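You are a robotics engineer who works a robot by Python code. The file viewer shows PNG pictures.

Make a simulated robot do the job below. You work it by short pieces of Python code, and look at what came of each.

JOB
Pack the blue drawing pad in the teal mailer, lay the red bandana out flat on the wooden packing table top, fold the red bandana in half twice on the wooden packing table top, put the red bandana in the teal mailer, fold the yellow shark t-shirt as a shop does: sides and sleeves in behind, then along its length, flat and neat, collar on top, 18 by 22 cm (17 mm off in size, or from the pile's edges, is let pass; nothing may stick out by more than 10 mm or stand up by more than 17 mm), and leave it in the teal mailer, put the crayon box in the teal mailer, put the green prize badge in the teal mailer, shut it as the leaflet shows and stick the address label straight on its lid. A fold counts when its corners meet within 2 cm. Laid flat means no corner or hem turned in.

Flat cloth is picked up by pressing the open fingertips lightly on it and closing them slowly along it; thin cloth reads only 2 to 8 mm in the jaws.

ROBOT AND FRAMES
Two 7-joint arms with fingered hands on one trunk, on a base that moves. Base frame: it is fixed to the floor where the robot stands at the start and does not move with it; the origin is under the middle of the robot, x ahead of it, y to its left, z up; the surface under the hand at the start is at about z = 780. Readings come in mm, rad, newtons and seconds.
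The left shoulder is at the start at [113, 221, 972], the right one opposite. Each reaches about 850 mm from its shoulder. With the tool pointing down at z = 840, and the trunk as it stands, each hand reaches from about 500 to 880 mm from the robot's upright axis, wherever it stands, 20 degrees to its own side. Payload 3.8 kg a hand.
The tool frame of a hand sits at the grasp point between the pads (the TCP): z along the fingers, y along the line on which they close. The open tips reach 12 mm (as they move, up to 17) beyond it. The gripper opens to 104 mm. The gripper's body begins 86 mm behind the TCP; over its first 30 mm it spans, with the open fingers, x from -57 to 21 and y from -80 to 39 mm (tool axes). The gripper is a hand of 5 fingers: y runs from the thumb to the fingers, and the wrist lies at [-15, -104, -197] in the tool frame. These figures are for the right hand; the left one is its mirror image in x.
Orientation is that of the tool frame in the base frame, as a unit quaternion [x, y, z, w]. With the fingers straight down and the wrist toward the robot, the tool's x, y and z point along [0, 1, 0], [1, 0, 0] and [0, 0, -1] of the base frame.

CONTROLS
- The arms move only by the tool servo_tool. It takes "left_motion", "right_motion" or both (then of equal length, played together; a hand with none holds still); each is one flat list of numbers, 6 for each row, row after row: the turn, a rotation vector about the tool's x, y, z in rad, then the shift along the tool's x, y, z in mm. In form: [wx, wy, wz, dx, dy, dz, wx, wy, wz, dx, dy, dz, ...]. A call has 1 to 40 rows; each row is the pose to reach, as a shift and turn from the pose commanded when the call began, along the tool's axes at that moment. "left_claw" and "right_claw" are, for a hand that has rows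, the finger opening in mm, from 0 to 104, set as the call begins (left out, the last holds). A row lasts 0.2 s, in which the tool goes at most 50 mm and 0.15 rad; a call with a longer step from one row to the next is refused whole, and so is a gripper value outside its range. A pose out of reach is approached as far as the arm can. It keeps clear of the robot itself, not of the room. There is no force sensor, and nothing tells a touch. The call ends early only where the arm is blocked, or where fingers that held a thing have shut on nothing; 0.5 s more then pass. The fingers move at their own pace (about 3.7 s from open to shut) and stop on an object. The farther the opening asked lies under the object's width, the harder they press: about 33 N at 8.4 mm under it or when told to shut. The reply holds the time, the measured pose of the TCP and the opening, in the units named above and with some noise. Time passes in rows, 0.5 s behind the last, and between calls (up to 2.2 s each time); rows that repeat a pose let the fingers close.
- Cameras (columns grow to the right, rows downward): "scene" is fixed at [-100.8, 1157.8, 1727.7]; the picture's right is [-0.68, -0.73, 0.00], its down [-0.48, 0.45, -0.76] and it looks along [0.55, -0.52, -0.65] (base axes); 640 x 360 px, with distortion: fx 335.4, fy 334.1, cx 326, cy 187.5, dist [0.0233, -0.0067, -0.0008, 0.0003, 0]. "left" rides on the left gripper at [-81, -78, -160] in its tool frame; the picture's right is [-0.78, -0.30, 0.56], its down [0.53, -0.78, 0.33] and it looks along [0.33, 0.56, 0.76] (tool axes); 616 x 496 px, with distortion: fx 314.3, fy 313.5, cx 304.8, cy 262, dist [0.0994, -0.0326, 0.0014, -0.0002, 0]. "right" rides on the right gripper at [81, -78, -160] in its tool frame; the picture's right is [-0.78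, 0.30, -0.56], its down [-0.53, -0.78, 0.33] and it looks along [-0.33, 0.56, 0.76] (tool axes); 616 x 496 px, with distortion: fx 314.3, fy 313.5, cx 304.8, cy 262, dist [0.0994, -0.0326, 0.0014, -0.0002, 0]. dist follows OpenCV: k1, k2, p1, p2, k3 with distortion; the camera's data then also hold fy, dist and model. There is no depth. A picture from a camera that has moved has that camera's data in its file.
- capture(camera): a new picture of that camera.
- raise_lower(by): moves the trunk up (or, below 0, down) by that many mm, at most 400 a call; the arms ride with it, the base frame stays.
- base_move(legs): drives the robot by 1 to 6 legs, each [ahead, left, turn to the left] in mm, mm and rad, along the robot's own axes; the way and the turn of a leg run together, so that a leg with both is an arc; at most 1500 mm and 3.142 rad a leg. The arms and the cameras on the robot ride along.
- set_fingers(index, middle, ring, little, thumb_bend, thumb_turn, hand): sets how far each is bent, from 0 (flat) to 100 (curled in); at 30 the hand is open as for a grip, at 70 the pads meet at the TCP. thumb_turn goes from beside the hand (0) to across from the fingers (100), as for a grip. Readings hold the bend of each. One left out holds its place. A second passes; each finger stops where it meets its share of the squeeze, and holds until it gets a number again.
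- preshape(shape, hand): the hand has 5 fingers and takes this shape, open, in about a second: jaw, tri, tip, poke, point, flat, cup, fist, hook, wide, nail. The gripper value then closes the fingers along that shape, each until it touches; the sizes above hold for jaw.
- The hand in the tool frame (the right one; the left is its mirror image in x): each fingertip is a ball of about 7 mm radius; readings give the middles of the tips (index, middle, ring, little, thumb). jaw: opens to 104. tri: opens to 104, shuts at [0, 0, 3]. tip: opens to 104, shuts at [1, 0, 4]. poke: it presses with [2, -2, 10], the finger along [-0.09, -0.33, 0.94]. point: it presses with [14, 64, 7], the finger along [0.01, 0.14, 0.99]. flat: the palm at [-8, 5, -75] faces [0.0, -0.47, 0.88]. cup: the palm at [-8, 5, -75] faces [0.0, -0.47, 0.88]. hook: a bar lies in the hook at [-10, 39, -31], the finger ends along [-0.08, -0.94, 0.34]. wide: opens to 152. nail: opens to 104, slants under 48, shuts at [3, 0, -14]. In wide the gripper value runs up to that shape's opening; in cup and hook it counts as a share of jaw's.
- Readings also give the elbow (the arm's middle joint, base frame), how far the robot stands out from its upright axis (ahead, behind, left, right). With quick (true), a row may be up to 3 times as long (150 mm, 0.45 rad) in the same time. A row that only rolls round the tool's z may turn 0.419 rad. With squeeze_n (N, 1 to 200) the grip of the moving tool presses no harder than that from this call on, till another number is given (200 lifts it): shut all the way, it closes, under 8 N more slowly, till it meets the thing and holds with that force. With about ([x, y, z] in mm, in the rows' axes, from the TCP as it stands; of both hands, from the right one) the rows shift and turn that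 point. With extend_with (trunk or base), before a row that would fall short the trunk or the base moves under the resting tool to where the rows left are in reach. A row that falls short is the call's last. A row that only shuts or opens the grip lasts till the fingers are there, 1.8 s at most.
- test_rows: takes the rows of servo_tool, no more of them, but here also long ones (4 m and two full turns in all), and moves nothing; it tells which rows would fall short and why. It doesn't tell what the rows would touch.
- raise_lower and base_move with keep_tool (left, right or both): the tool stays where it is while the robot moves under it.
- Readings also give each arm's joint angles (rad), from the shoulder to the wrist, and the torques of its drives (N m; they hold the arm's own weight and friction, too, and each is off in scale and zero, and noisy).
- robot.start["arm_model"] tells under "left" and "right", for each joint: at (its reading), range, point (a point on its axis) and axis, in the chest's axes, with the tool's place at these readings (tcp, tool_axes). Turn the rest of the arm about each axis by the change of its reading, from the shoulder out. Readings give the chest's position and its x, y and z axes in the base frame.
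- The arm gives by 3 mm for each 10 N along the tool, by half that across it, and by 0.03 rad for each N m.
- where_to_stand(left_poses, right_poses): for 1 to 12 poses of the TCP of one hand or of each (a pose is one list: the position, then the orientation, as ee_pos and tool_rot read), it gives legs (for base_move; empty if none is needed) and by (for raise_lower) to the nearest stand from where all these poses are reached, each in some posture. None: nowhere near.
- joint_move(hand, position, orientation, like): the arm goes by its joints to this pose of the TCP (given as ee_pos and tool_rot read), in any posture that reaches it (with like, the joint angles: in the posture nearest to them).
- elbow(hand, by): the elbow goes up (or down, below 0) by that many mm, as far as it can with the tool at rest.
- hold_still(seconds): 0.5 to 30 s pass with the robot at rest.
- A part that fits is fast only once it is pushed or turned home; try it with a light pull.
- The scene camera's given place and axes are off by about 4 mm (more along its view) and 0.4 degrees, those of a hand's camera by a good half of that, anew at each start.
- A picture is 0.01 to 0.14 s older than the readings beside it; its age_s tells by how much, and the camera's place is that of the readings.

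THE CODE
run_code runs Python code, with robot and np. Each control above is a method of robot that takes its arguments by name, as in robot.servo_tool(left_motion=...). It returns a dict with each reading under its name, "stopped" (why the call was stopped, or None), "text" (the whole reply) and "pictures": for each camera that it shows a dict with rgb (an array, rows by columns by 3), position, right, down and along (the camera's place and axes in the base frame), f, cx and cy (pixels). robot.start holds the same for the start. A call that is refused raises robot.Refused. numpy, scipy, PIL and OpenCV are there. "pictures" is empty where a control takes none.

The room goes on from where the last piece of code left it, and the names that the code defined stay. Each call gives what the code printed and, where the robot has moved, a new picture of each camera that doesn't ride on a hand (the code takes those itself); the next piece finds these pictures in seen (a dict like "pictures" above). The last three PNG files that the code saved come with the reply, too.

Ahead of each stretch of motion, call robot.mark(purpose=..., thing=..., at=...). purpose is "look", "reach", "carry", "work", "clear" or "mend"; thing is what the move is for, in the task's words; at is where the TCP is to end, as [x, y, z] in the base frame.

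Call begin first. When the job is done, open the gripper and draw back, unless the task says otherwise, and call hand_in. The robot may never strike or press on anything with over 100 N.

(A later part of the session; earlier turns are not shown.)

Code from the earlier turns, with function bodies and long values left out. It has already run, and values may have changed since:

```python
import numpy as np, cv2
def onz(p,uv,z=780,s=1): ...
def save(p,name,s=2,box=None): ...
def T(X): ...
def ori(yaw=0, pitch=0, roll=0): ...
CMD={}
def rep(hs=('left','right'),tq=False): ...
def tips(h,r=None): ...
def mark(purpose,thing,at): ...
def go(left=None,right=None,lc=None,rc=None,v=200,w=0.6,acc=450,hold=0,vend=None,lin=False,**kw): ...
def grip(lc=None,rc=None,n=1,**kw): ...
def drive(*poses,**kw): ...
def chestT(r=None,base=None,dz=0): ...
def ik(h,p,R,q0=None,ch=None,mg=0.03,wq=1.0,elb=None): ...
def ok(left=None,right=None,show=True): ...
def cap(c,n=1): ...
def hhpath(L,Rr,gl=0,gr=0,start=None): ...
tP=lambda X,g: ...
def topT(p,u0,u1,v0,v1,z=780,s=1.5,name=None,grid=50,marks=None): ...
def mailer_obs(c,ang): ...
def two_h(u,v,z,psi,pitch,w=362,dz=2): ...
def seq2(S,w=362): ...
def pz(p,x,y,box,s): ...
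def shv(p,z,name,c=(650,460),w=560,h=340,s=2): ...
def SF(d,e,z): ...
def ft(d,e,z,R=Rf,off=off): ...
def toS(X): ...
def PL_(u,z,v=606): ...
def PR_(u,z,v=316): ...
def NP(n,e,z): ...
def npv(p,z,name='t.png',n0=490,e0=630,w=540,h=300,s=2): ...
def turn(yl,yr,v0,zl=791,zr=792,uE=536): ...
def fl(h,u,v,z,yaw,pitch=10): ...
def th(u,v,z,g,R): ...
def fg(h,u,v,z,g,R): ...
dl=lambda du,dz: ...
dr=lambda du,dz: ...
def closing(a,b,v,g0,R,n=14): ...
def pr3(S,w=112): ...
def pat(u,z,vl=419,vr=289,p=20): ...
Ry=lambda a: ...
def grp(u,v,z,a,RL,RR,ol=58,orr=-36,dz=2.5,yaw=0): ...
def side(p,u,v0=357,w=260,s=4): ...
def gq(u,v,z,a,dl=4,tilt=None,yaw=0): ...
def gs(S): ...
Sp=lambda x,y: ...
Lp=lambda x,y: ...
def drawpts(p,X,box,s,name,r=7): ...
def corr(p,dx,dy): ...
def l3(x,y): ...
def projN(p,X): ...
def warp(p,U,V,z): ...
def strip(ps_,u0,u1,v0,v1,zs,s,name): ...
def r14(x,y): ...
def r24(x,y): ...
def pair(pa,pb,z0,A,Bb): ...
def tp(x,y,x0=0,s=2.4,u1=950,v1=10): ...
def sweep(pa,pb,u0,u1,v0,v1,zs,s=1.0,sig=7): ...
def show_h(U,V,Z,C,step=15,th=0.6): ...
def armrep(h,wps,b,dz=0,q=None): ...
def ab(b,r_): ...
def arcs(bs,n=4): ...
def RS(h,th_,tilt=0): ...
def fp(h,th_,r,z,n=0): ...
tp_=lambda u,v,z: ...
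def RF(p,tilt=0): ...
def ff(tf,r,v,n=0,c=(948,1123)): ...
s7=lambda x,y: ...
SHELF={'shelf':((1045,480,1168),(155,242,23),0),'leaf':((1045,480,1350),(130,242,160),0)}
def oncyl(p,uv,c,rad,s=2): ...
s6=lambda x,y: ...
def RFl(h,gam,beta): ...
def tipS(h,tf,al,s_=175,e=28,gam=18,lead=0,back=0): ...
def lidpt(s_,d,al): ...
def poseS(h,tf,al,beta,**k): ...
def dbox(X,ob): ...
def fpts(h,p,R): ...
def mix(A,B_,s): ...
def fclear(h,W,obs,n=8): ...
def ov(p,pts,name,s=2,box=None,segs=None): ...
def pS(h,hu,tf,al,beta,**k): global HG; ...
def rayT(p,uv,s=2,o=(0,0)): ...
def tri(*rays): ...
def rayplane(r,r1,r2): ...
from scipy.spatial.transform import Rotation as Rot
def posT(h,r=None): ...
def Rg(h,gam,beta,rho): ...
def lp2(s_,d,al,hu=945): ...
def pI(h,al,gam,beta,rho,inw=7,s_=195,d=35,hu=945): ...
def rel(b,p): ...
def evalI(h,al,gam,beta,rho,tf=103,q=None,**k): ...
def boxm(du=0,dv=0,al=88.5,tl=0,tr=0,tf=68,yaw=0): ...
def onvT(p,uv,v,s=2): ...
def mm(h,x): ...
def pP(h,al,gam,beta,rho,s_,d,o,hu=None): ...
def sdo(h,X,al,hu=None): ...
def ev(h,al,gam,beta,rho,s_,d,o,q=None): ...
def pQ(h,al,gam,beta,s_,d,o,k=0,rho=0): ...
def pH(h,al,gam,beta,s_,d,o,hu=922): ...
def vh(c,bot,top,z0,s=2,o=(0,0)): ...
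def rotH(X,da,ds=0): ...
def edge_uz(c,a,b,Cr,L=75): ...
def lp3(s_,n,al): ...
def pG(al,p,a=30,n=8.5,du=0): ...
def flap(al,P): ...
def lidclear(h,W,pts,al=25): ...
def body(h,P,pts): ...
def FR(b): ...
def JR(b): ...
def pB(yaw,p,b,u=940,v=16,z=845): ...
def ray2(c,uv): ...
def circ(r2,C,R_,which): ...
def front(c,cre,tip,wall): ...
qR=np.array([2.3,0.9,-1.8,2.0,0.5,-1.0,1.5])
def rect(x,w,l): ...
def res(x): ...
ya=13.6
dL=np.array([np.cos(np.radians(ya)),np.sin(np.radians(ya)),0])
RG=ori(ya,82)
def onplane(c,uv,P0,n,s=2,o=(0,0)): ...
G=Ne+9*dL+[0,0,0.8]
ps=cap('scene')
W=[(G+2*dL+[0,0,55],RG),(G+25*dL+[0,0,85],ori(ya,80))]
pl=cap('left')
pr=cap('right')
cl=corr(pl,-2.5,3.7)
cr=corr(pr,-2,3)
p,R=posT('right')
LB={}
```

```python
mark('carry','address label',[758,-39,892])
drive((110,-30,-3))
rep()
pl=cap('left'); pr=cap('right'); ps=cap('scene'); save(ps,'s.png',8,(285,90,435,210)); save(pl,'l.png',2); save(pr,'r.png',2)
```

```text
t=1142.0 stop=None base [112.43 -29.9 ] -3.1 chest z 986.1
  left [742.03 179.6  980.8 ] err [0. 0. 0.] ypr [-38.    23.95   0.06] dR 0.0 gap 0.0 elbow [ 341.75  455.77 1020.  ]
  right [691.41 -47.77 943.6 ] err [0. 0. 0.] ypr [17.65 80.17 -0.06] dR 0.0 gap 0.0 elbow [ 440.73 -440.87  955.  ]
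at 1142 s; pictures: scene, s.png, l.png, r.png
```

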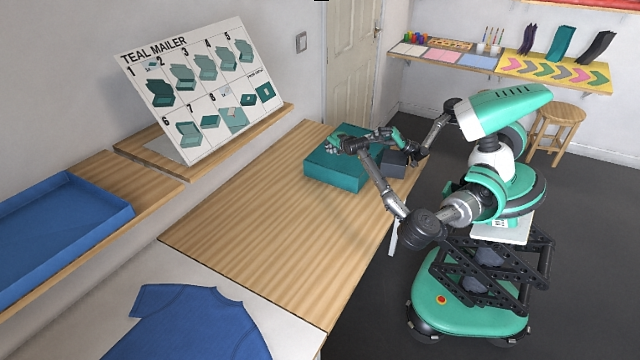

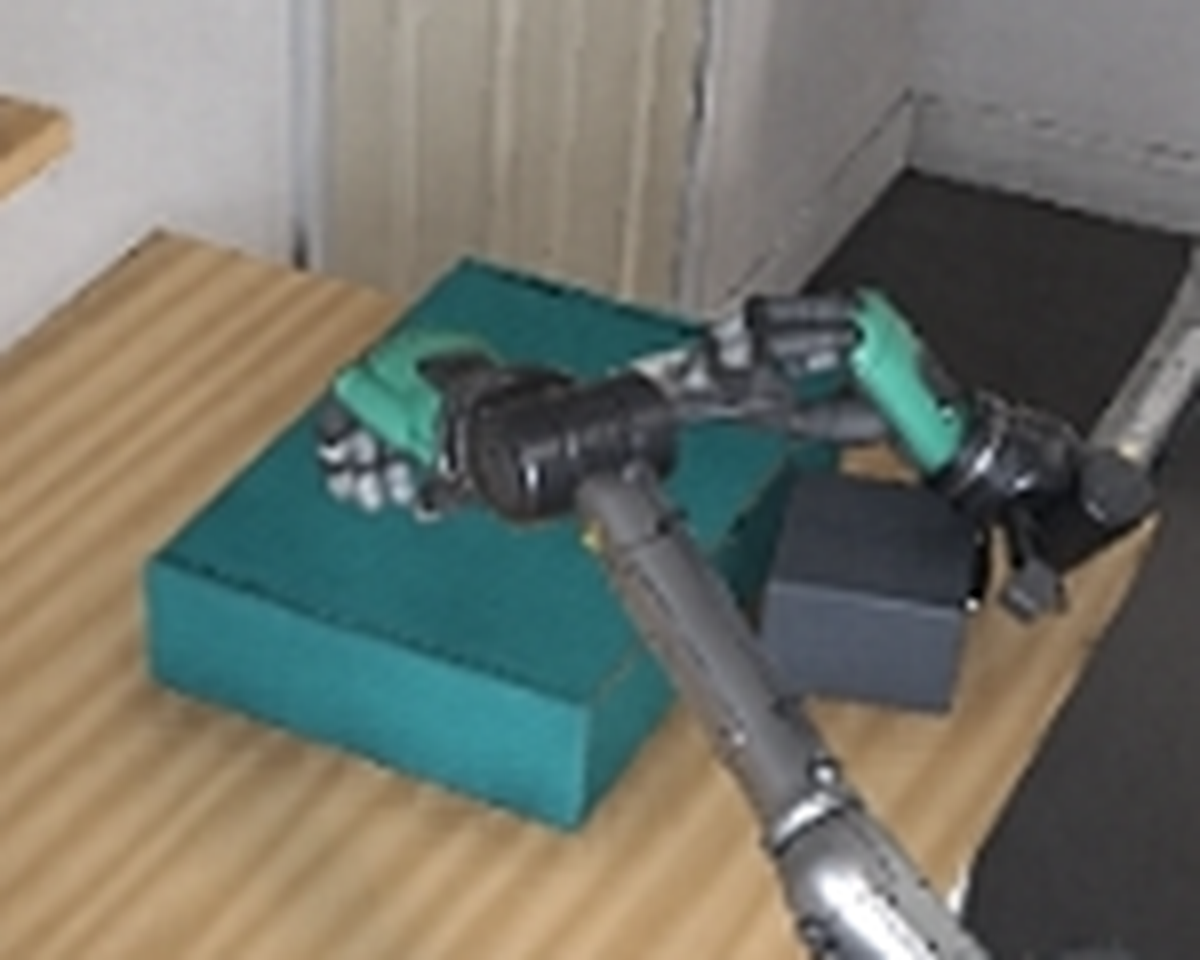

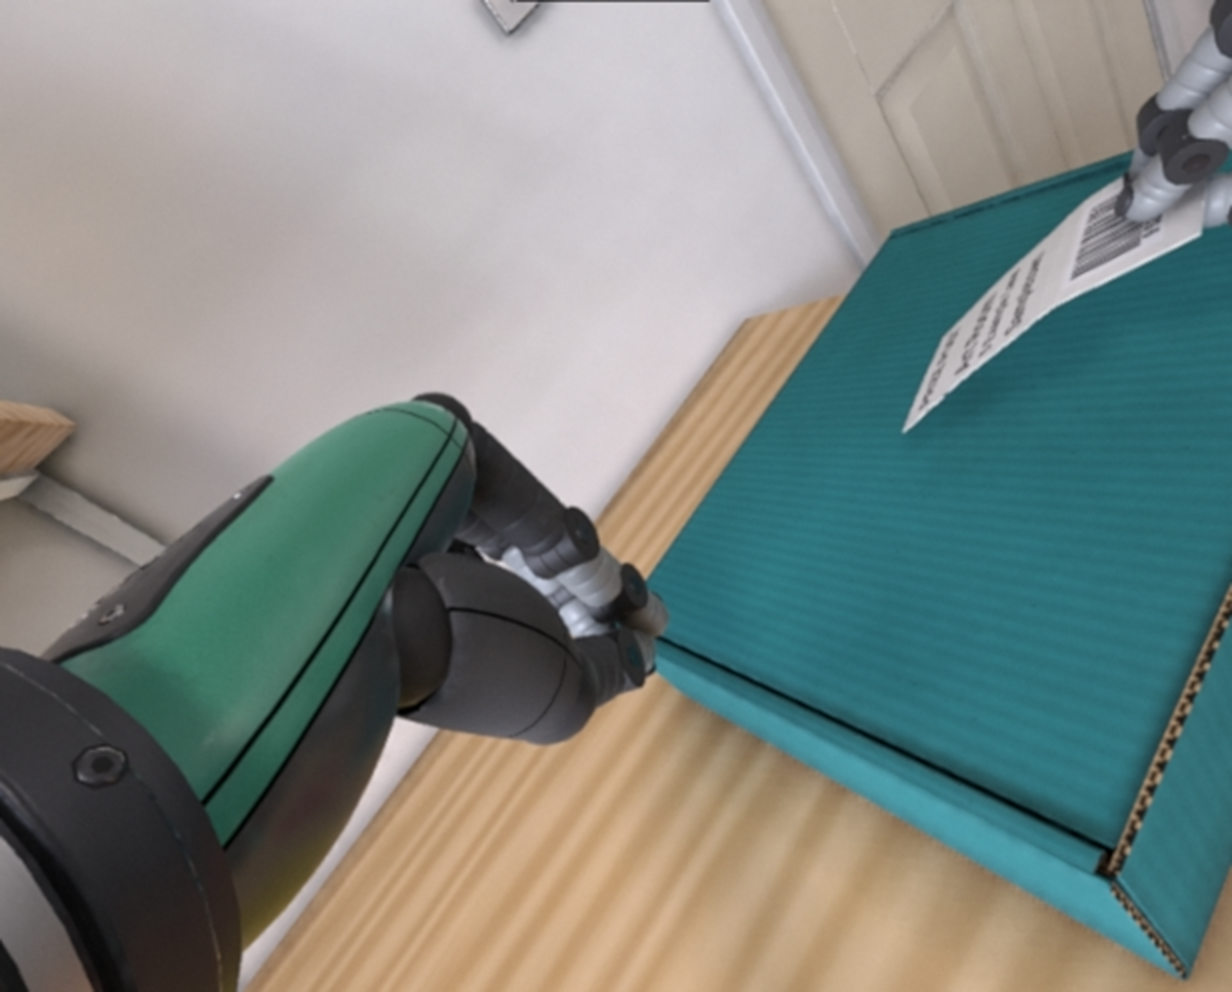

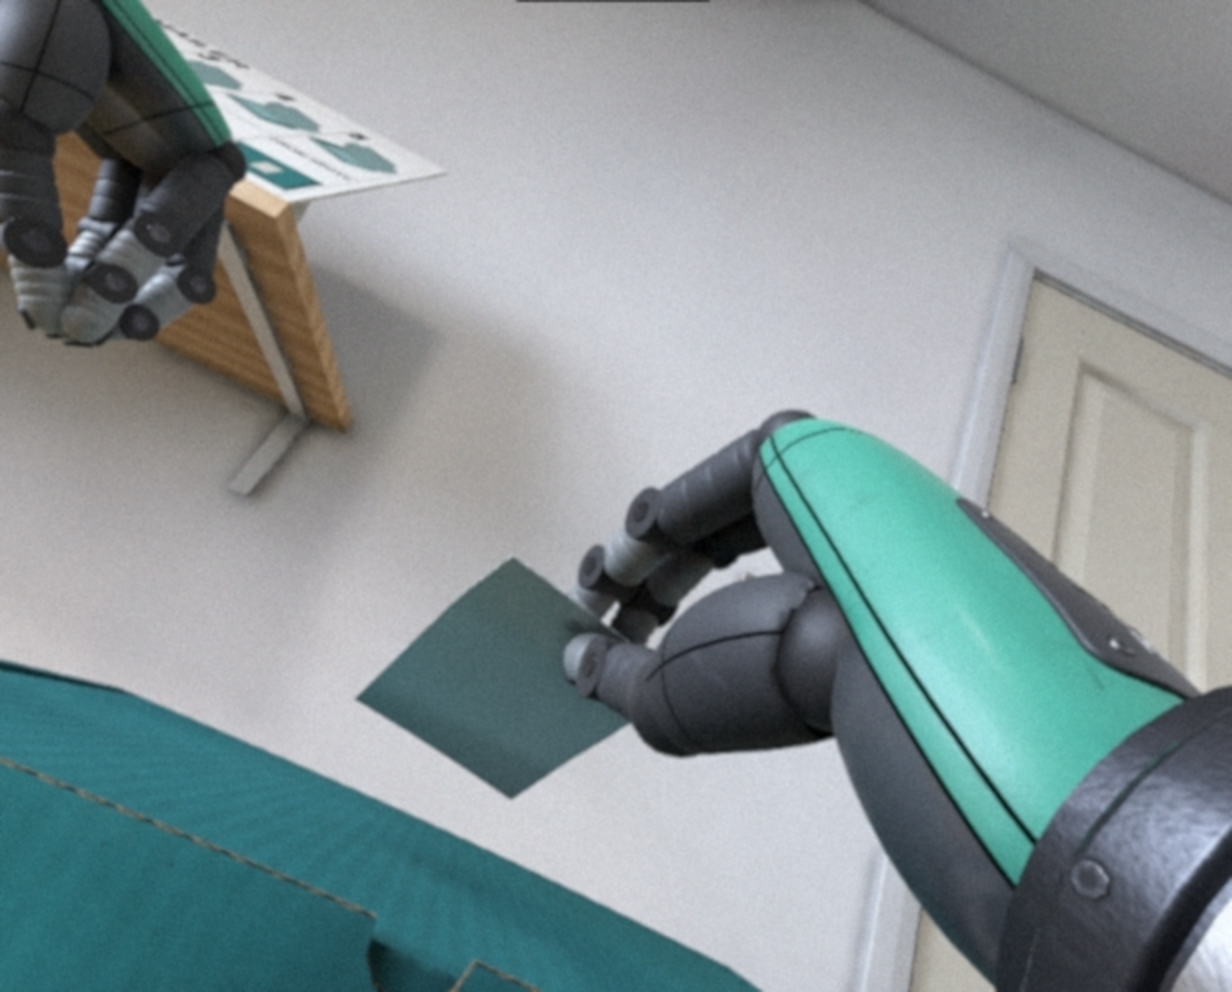

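```python
bnow=(112.4,-29.9,-3.1)
cl=corr(pl,-2.5,3.7); cr=corr(pr,-2,3); p,R=posT('right')
for k,a,b in (('TL',(903,432),(357,698)),('TR',(941,338),(511,799)),('BL',(1201,235),(513,558))):
    X,e=tri(rayT(cl,a),rayT(cr,b)); LB[k]=(X-p)@R; print(k,np.round(X,1),e,'tool',np.round(LB[k],1))
e=LB['TL']-LB['TR']; print(np.linalg.norm(e),e/np.linalg.norm(e))
f=lambda uv,z=862: np.round(T(onz(cl,uv,z,2))[:2],1)
print('left gap line',f((665,640)),f((1108,850)),'front',f((1115,872),860),f((1230,600),860),'rear',f((648,582)),f((891,233)))
print('notch',np.round(onplane(cr,(376,914),np.array([663.,0,0]),np.array([1.,0,0])),1),np.round(onplane(cr,(476,961),np.array([663.,0,0]),np.array([1.,0,0])),1))
pp,RR=posT('left'); print(np.round((tips('left')-pp)@RR,1))
```

```text
TL [769.2  18.2 903.6] [2.0, 2.0] tool [ 39.3 -23.3  99.6]
TR [790.3 -53.1 895.2] [1.2, 1.2] tool [-35.  -31.9  99.5]
BL [672.8 -13.6 948. ] [0.5, 0.5] tool [38.2  3.1 -8. ]
74.85103724489802 [0.99 0.11 0.  ]
left gap line [873.3 144.2] [661.3 145.2] front [658.8 149.5] [660.5  55. ] rear [921.8 113.1] [ 931.  -229.1]
notch [663.  -24.1 866.3] [663.  -46.3 866.1]
[[ -7.2   2.4   3.5]
 [ 10.7   5.1   2.8]
 [ 26.8   3.7   1.7]
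 [ 43.    6.2 -12.2]
 [  1.9  -6.    2.2]]
at 1142 s; pictures: none, as the robot has not moved
```

```python
e=e/np.linalg.norm(e); ax=np.cross(e,[1,0,0]); Rc=Rot.from_rotvec(ax/np.linalg.norm(ax)*np.arcsin(np.linalg.norm(ax))*0.9).as_matrix()
FE=(LB['TL']+LB['TR'])/2
def RP(p): return ori(0.8,p)@Rc
FT=np.array([852.5,-34.5,865.])
R1=RP(64); H1=(FT+[0,0,12]-R1@(FE+[0,1.5,0]),R1); print(np.round(H1[0],1))
pR,RR=CMD['right']
WR=[((pR+H1[0])/2+[0,0,6],mix(RR,R1,0.5)),H1]
WL=[(np.array([790,125,965.]),ori(-54,14)),(np.array([832,55,930.]),ori(-68,5))]
print(hhpath(WL,WR,8,0),fclear('left',WL,SHELF))
ok(WL,WR)
mark('carry','address label',[757,-37,892])
go(WL,WR,lc=10,v=90,w=0.4)
rep()
pl=cap('left'); pr=cap('right'); ps=cap('scene'); save(ps,'s.png',8,(285,90,435,210)); save(pl,'l.png',2); save(pr,'r.png',2)
```

```text
[774.5 -35.2 944.2]
(66.5, (13, 12)) [(64, 'wrist', 'shelf'), (67, 'wrist', 'shelf'), (73, 'wrist', 'shelf')]
t=1144.7 stop=None base [112.53 -29.93] -3.1 chest z 986.0
  left [833.38  55.03 928.6 ] err [ 1.38  0.03 -1.4 ] ypr [-68.14   4.9    0.07] dR 0.2 gap 9.9 elbow [ 500.44  288.61 1047.  ]
  right [776.22 -34.95 943.  ] err [ 1.7   0.25 -1.2 ] ypr [ 3.66 64.03 -5.14] dR 0.3 gap 0.0 elbow [ 478.64 -381.59  980.9 ]
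at 1145 s; pictures: scene, s.png, l.png, r.png
```

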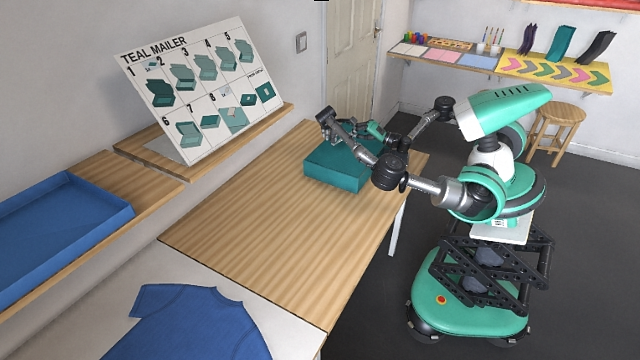

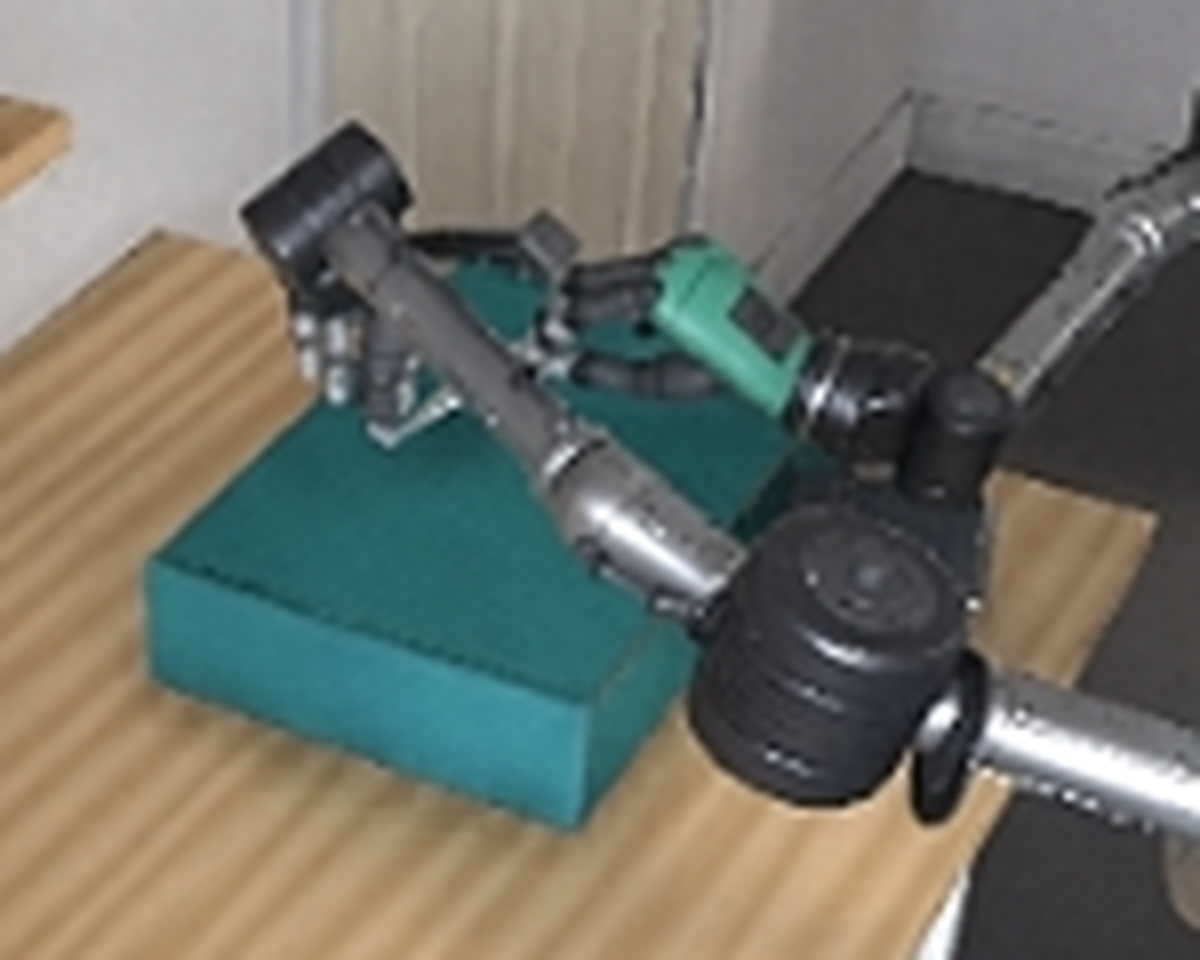

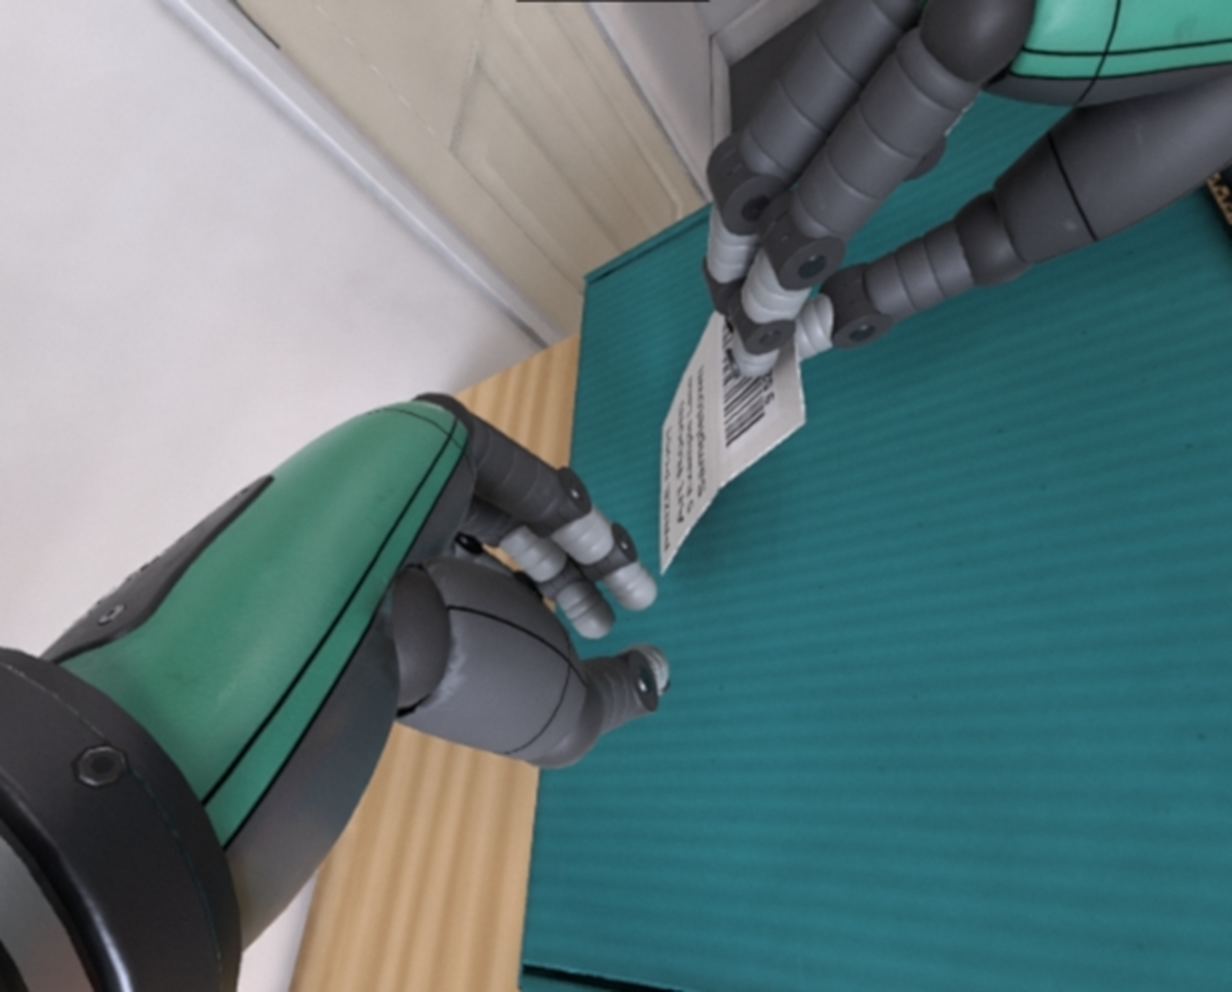

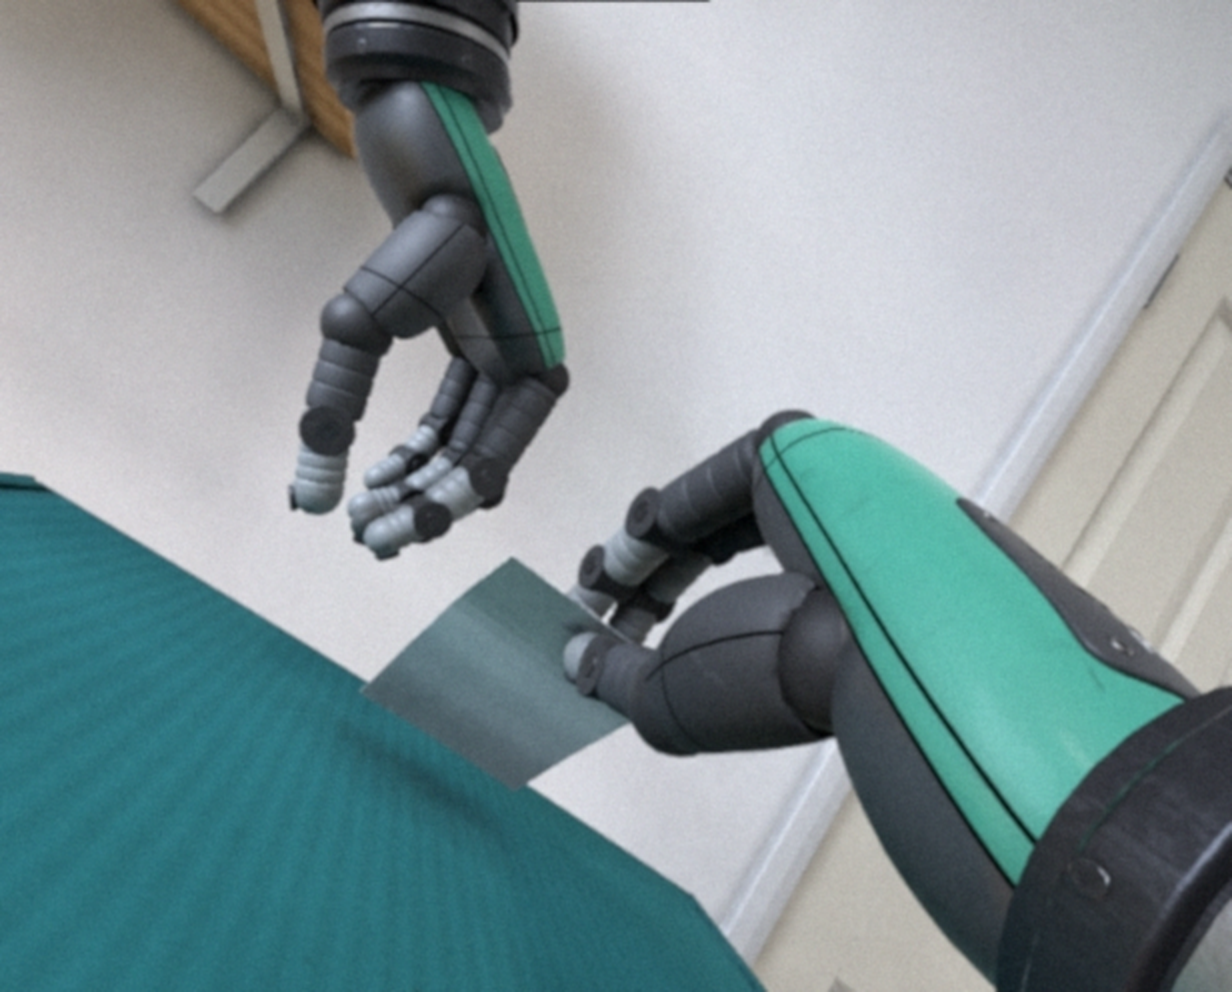

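```python
cl=corr(pl,-2.5,3.7); cr=corr(pr,-2,3)
P={}
for k,a,b in (('TL',(661,574),(362,691)),('TR',(663,428),(517,791)),('BL',(805,421),(512,557)),('rearR',(585,277),(692,893)),('rearLgap',(524,966),(37,484))):
    X,e_=tri(rayT(cl,a),rayT(cr,b)); P[k]=X; print(k,np.round(X,1),e_)
ang=lambda a,b: np.degrees(np.arctan2(-(P[a]-P[b])[0],(P[a]-P[b])[1]))
print('far edge yaw',ang('TL','TR'),'rear yaw',ang('rearLgap','rearR'),'side yaw',np.degrees(np.arctan2((P['TL']-P['BL'])[1],(P['TL']-P['BL'])[0])))
print('left cam only',[np.round(T(onz(cl,x,862,2)),1) for x in ((585,277),(524,966),(1232,225),(1209,178))])
```

```text
TL [852.9   5.7 878.1] [3.5, 3.5]
TR [853.6 -69.2 877.3] [3.2, 3.2]
BL [767.2   5.4 945.2] [2.1, 2.1]
rearR [ 919.5 -216.2  868.9] [3.1, 3.1]
rearLgap [914.2 145.8 869.6] [2.5, 2.5]
far edge yaw 0.5043362075921427 rear yaw 0.8468150403803882 side yaw 0.2121290131937302
left cam only [array([ 925.2, -221.6,  862. ]), array([919.7, 149.4, 862. ]), array([661.1, -75.7, 862. ]), array([660.8, -97.5, 862. ])]
at 1145 s; pictures: none, as the robot has not moved
```

```python
v0=H1[0][1]-3
WR=[(np.array([771.5,v0,931.]),RP(63.5)),(np.array([764,v0,914.5]),RP(58)),(np.array([754.5,v0,893.5]),RP(53))]
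WL=[(np.array([834,35,925.]),ori(-68,5)),(np.array([835,5,912.]),ori(-68,5)),(np.array([834,-25,895.]),ori(-68,4))]
print(hhpath(WL,WR,10,0)); ok(WL,WR)
p,R=WR[-1]; print([round((p+R@np.array(x,float))[2]-r_) for x,r_ in (([0,-6,3],8),([0,-22,-15],9),([5,-45,-55],15),([0,-80,-86],0),([-15,-104,-197],48),([81,-78,-160],20))])
mark('carry','address label',WR[-1][0])
go(WL,WR,v=35,w=0.3)
rep()
pl=cap('left'); pr=cap('right'); save(pl,'l.png',2); save(pr,'r.png',2)
```

```text
(52.8, (12, 12))
[879, 876, 875, 882, 883, 901]
t=1147.7 stop=None base [112.56 -29.83] -3.1 chest z 985.8
  left [836.15 -24.79 893.7 ] err [ 2.15  0.21 -1.3 ] ypr [-68.15   3.88  -0.05] dR 0.2 gap 9.9 elbow [ 516.86  241.39 1038.  ]
  right [757.03 -37.85 892.7 ] err [ 2.53  0.35 -0.8 ] ypr [ 4.61 52.8  -4.85] dR 0.3 gap 0.0 elbow [ 475.56 -387.95  970.9 ]
at 1148 s; pictures: scene, l.png, r.png
```

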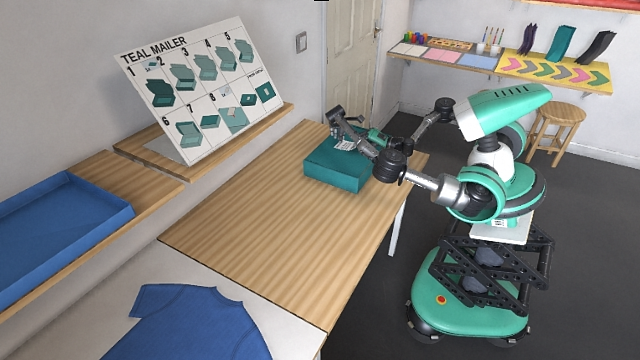

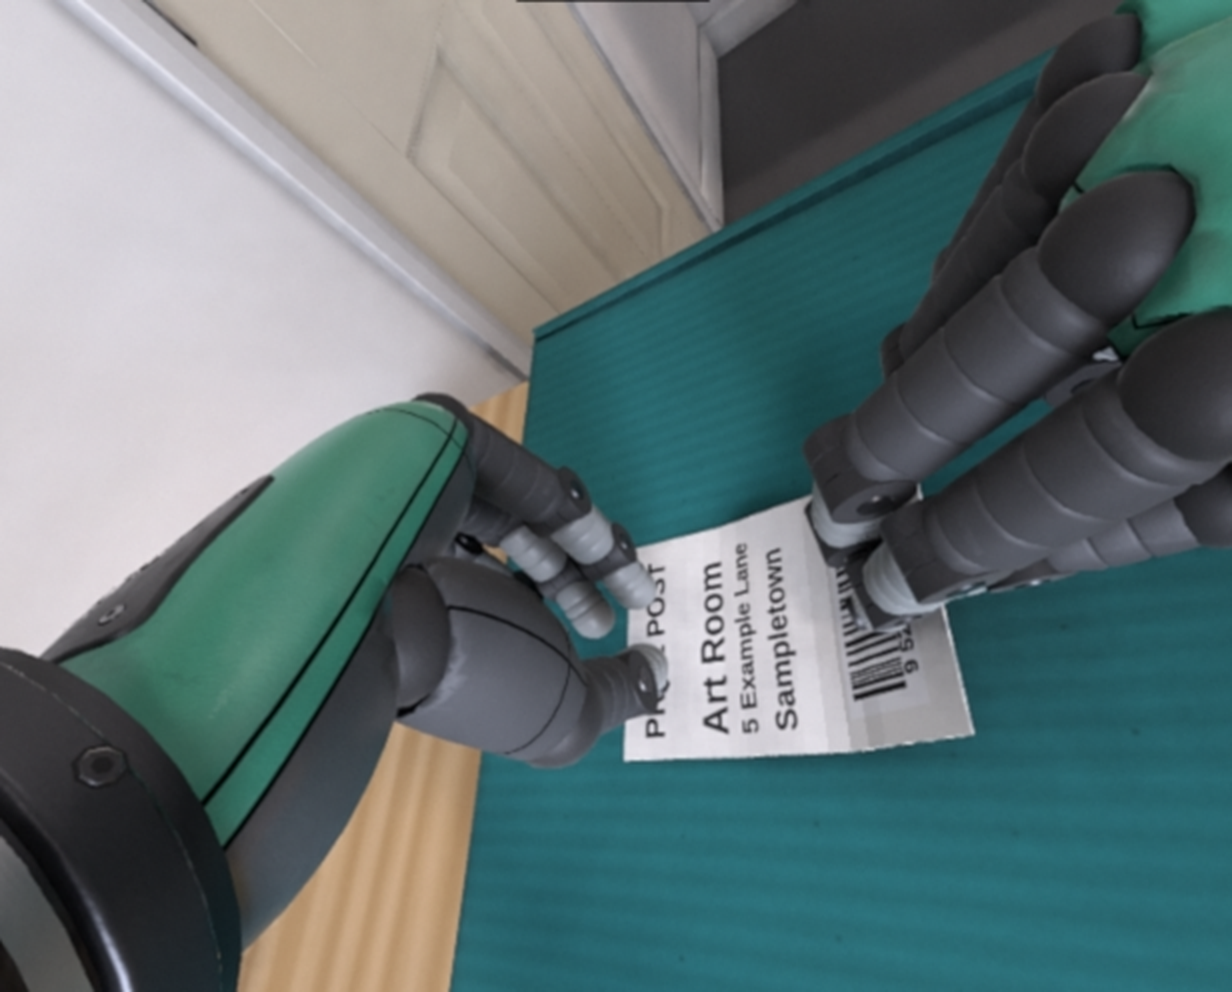

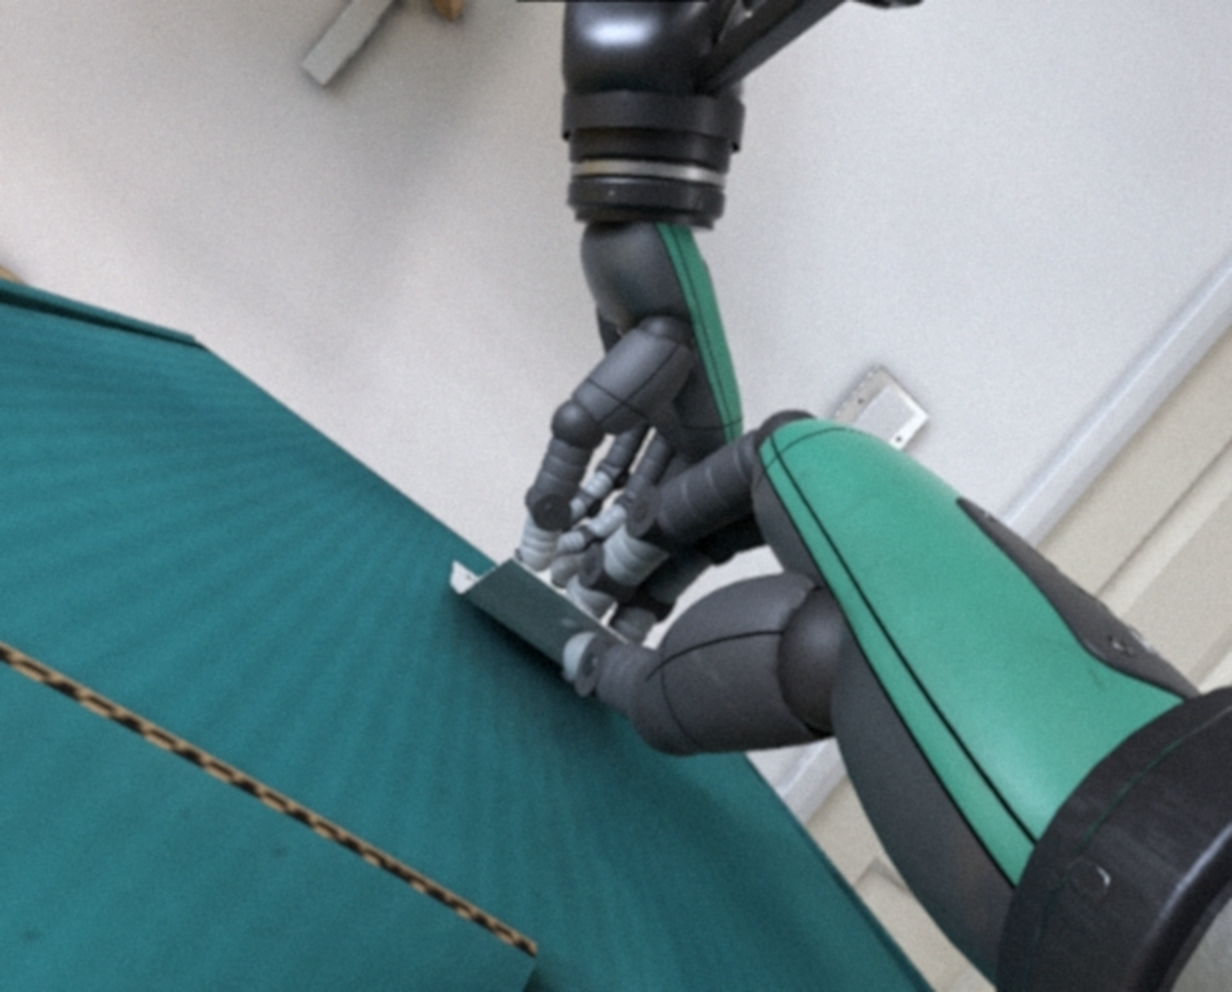

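```python
cl=corr(pl,-2.5,3.7)
topT(cl,720,940,-240,60,z=863,s=4,name='a.png',grid=20)
f=lambda uv,z=863: np.round(T(onz(cl,uv,z,2))[:2],1)
print('TL',f((624,760)),'left edge',f((720,758)),f((790,756),864),'far edge',f((630,600)),'right edge',f((645,546)),f((715,528)))
print('rear',f((534,335)),f((450,990)),'right gap',f((536,340)),f((1030,90)))
print(tips('left'))
```

```text
TL [856.    4.7] left edge [820.8   4.7] [798.6   4.6] far edge [855.7 -51.8] right edge [849.6 -73. ] [819.8 -73.5]
rear [ 925.5 -218. ] [923.1  73.7] right gap [ 923.4 -213.5] [ 701.5 -209.6]
[[834.18 -38.43 889.2 ]
 [850.34 -32.26 890.91]
 [867.05 -25.29 894.58]
 [880.62 -21.47 906.3 ]
 [830.91 -13.36 889.74]]
at 1148 s; pictures: a.png
```

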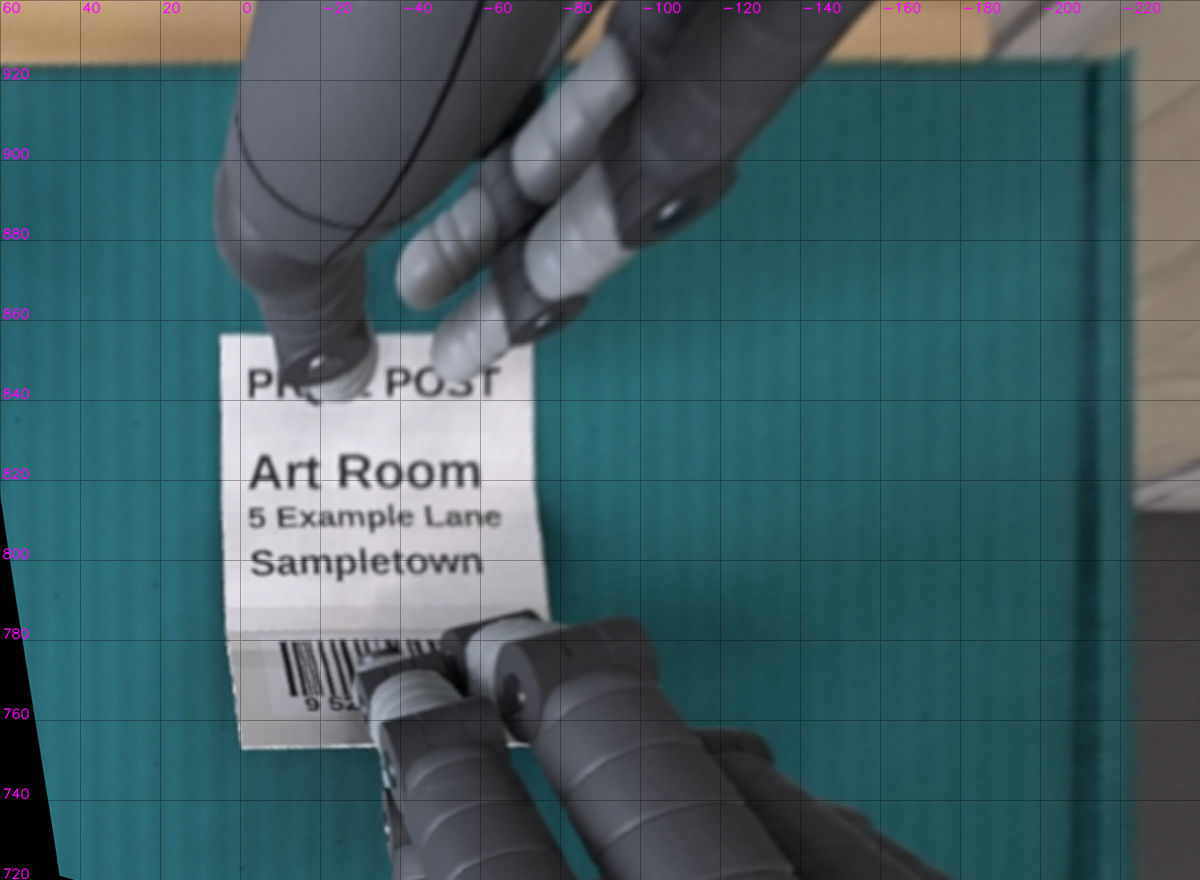

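```python
RLp=ori(-68,2)
PL1=np.array([832,-26,870.])
mark('work','address label',PL1)
go([(PL1+[0,0,12],RLp),(PL1,RLp)],None,v=30,hold=2)
rep(('left',),tq=True); print(tips('left')[[0,1,4]])
pR,RR=CMD['right']
mark('clear','address label',[715,-190,960])
grip(rc=16)
WR=[(pR+[-14,0,1],RR),(pR+[-36,-3,6],RR),(np.array([705,-95,930.]),ori(6,50)),(np.array([725,-200,965.]),ori(8,44))]
ok(None,WR)
go(None,WR,v=90,w=0.4)
rep()
pl=cap('left'); pr=cap('right'); ps=cap('scene'); save(ps,'s.png',8,(285,90,435,210)); save(pl,'l.png',2); save(pr,'r.png',2)
```

```text
t=1149.3 stop=None base [112.56 -29.83] -3.1 chest z 986.3
  left [832.89 -25.12 874.8 ] err [0.89 0.88 4.8 ] ypr [-68.03   2.14   0.2 ] dR 0.3 gap 9.2 elbow [ 517.59  241.05 1032.  ]
     q [2.17, 0.34, -1.71, 0.88, 2.18, -1.1, -0.68] tq [12.75, -2.43, 2.24, -0.41, -0.17, 0.09, -0.05] bend [66.0, 66.0, 66.0, 66.0, 66.0, 100.0]
[[831.57 -38.64 871.03]
 [847.08 -32.47 871.69]
 [828.5  -13.94 871.95]]
t=1154.7 stop=None base [112.53 -29.93] -3.1 chest z 985.9
  left [832.87 -25.84 875.3 ] err [0.87 0.16 5.3 ] ypr [-67.93   2.14   0.2 ] dR 0.3 gap 9.0 elbow [ 518.46  239.82 1031.9 ]
  right [ 727.37 -198.54  963.5 ] err [ 2.37  1.46 -1.5 ] ypr [ 7.83 44.06  0.16] dR 0.2 gap 16.0 elbow [ 342.61 -518.72  997.8 ]
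at 1155 s; pictures: scene, s.png, l.png, r.png
```

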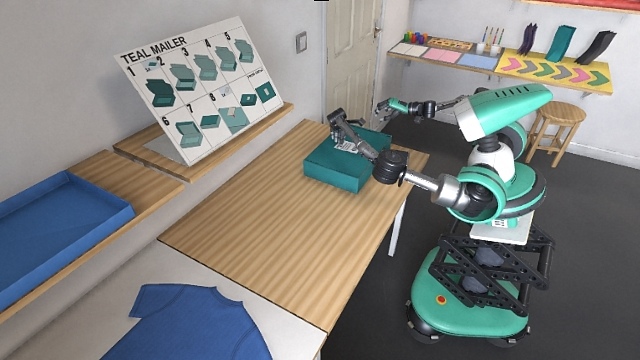

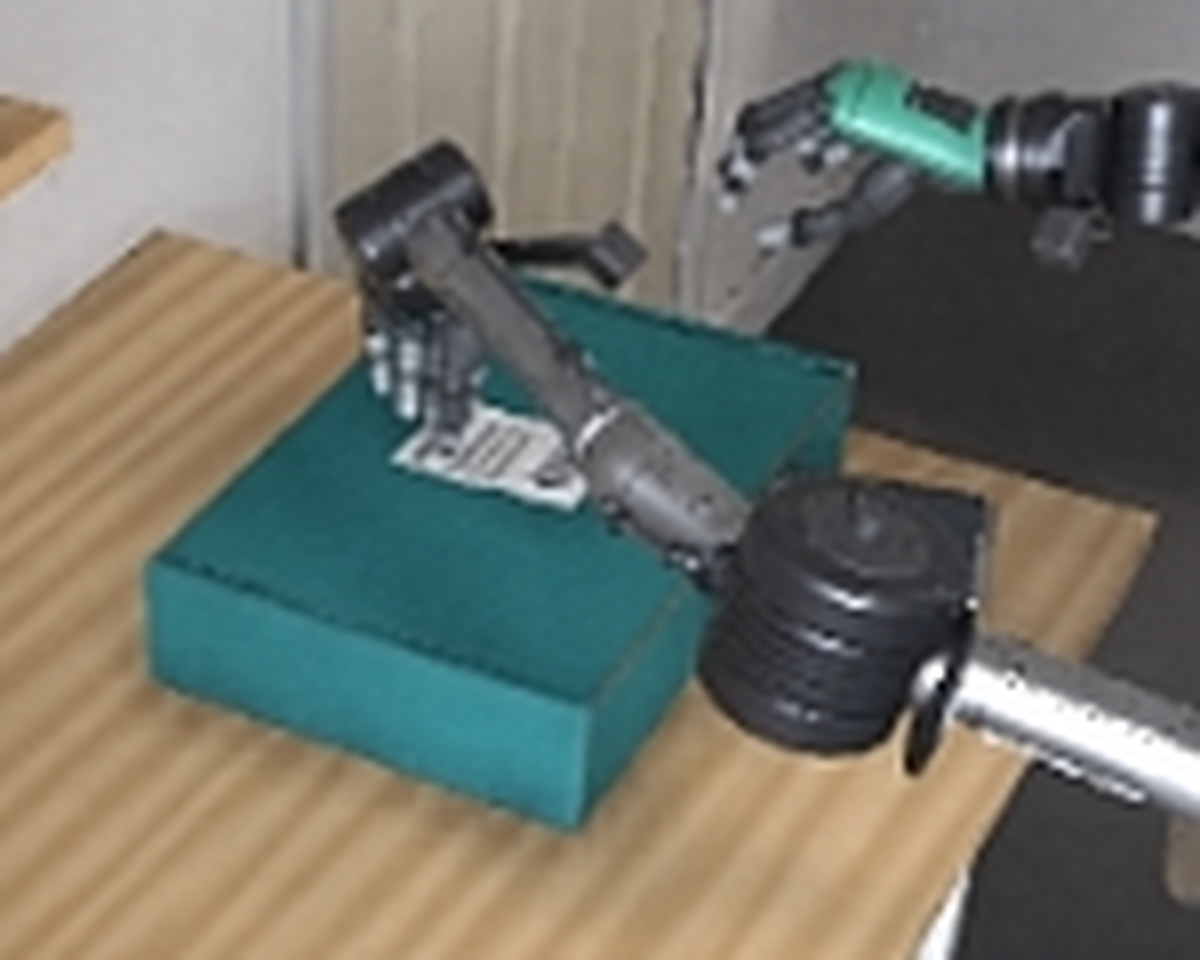

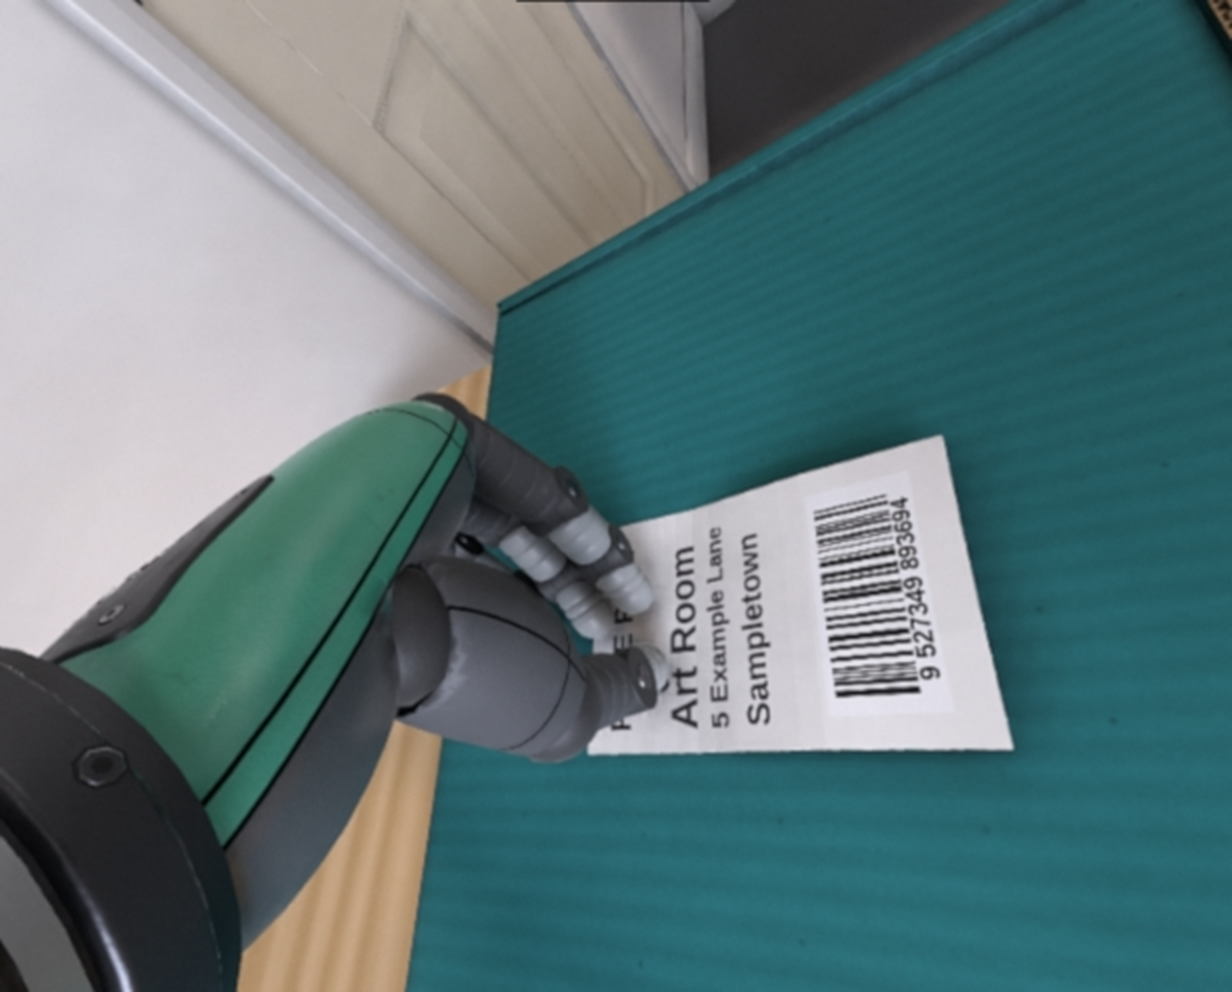

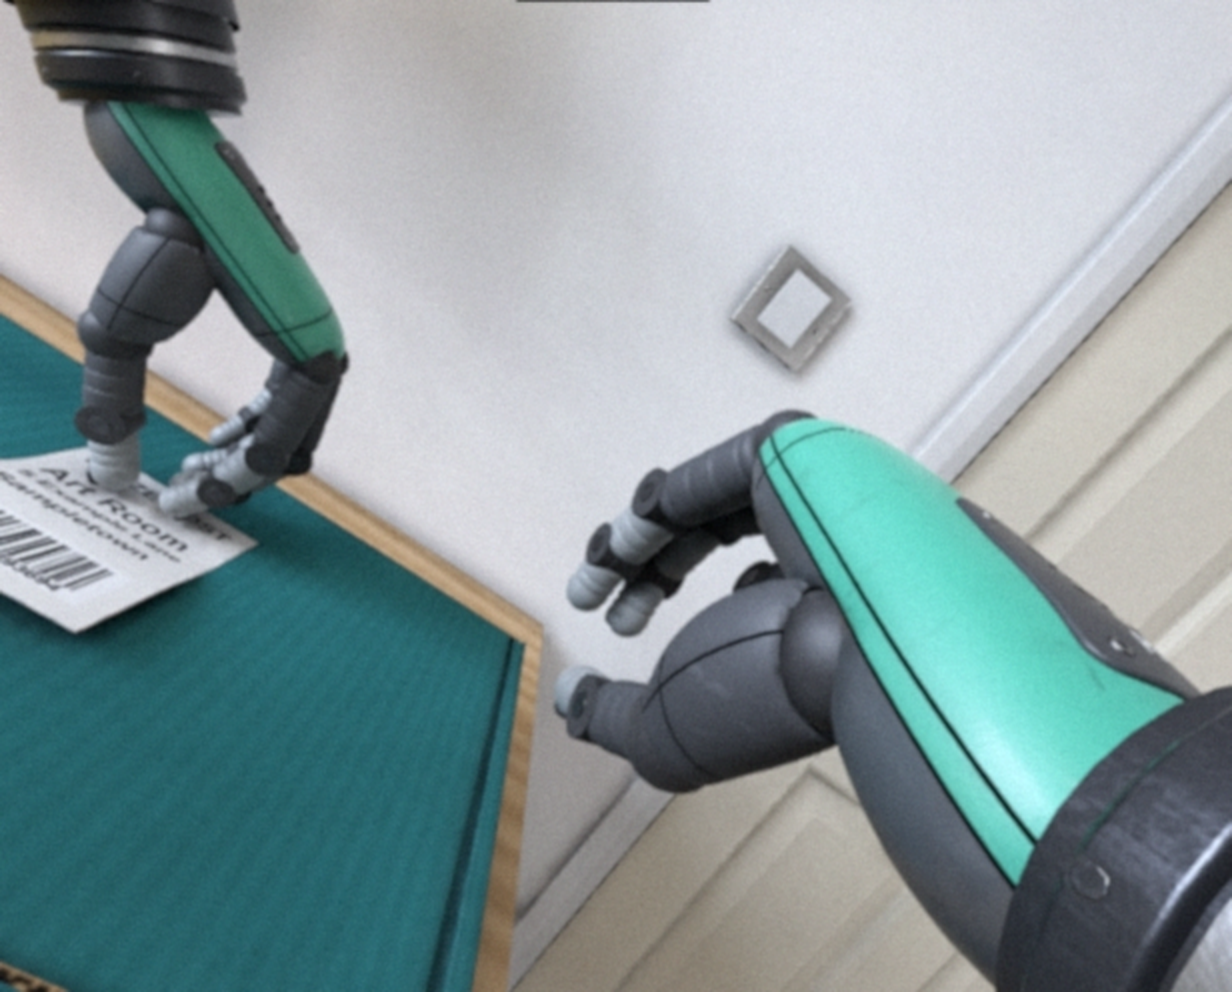

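```python
mark('work','address label',[752,-26,870])
def pat(u0,u1,yaw):
    R=ori(yaw,2)
    W=[(np.array([u0-2,-26,884.]),CMD['left'][1]),(np.array([(u0+u1)/2,-26,893.]),R),(np.array([u1+1,-26,885.]),R),(np.array([u1,-26,870.5]),R)]
    go(W,None,v=50,hold=2)
    rep(('left',),tq=True); print(tips('left')[[0,1,4]])
pat(832,795,-66)
pl=cap('left'); save(pl,'l0.png',2)
pat(795,754,-64)
pl=cap('left'); pr=cap('right'); save(pl,'l.png',2); save(pr,'r.png',2)
```

```text
t=1156.9 stop=None base [112.46 -29.8 ] -3.1 chest z 985.6
  left [796.59 -25.08 874.1 ] err [1.59 0.92 3.6 ] ypr [-66.22   2.     0.1 ] dR 0.2 gap 9.8 elbow [ 504.36  280.85 1045.  ]
     q [2.24, 0.48, -1.77, 1.18, 2.14, -1.0, -0.5] tq [13.72, -2.21, 3.88, -1.12, -0.11, 0.24, -0.04] bend [67.0, 66.0, 66.0, 66.0, 66.0, 100.0]
[[795.33 -38.34 870.49]
 [810.99 -31.97 870.94]
 [791.26 -13.98 871.07]]
t=1159.1 stop=None base [112.56 -29.83] -3.1 chest z 986.3
  left [755.12 -25.07 873.1 ] err [1.12 0.93 2.6 ] ypr [-64.01   1.89   0.1 ] dR 0.1 gap 10.1 elbow [ 486.21  313.1  1057.  ]
     q [2.31, 0.59, -1.82, 1.45, 2.07, -0.92, -0.32] tq [13.64, -2.28, 4.97, -1.61, -0.1, 0.25, -0.05] bend [67.0, 66.0, 66.0, 66.0, 66.0, 100.0]
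[[754.38 -38.37 869.47]
 [769.79 -31.4  869.92]
 [749.38 -14.18 870.09]]
at 1159 s; pictures: scene, l0.png, l.png, r.png
```

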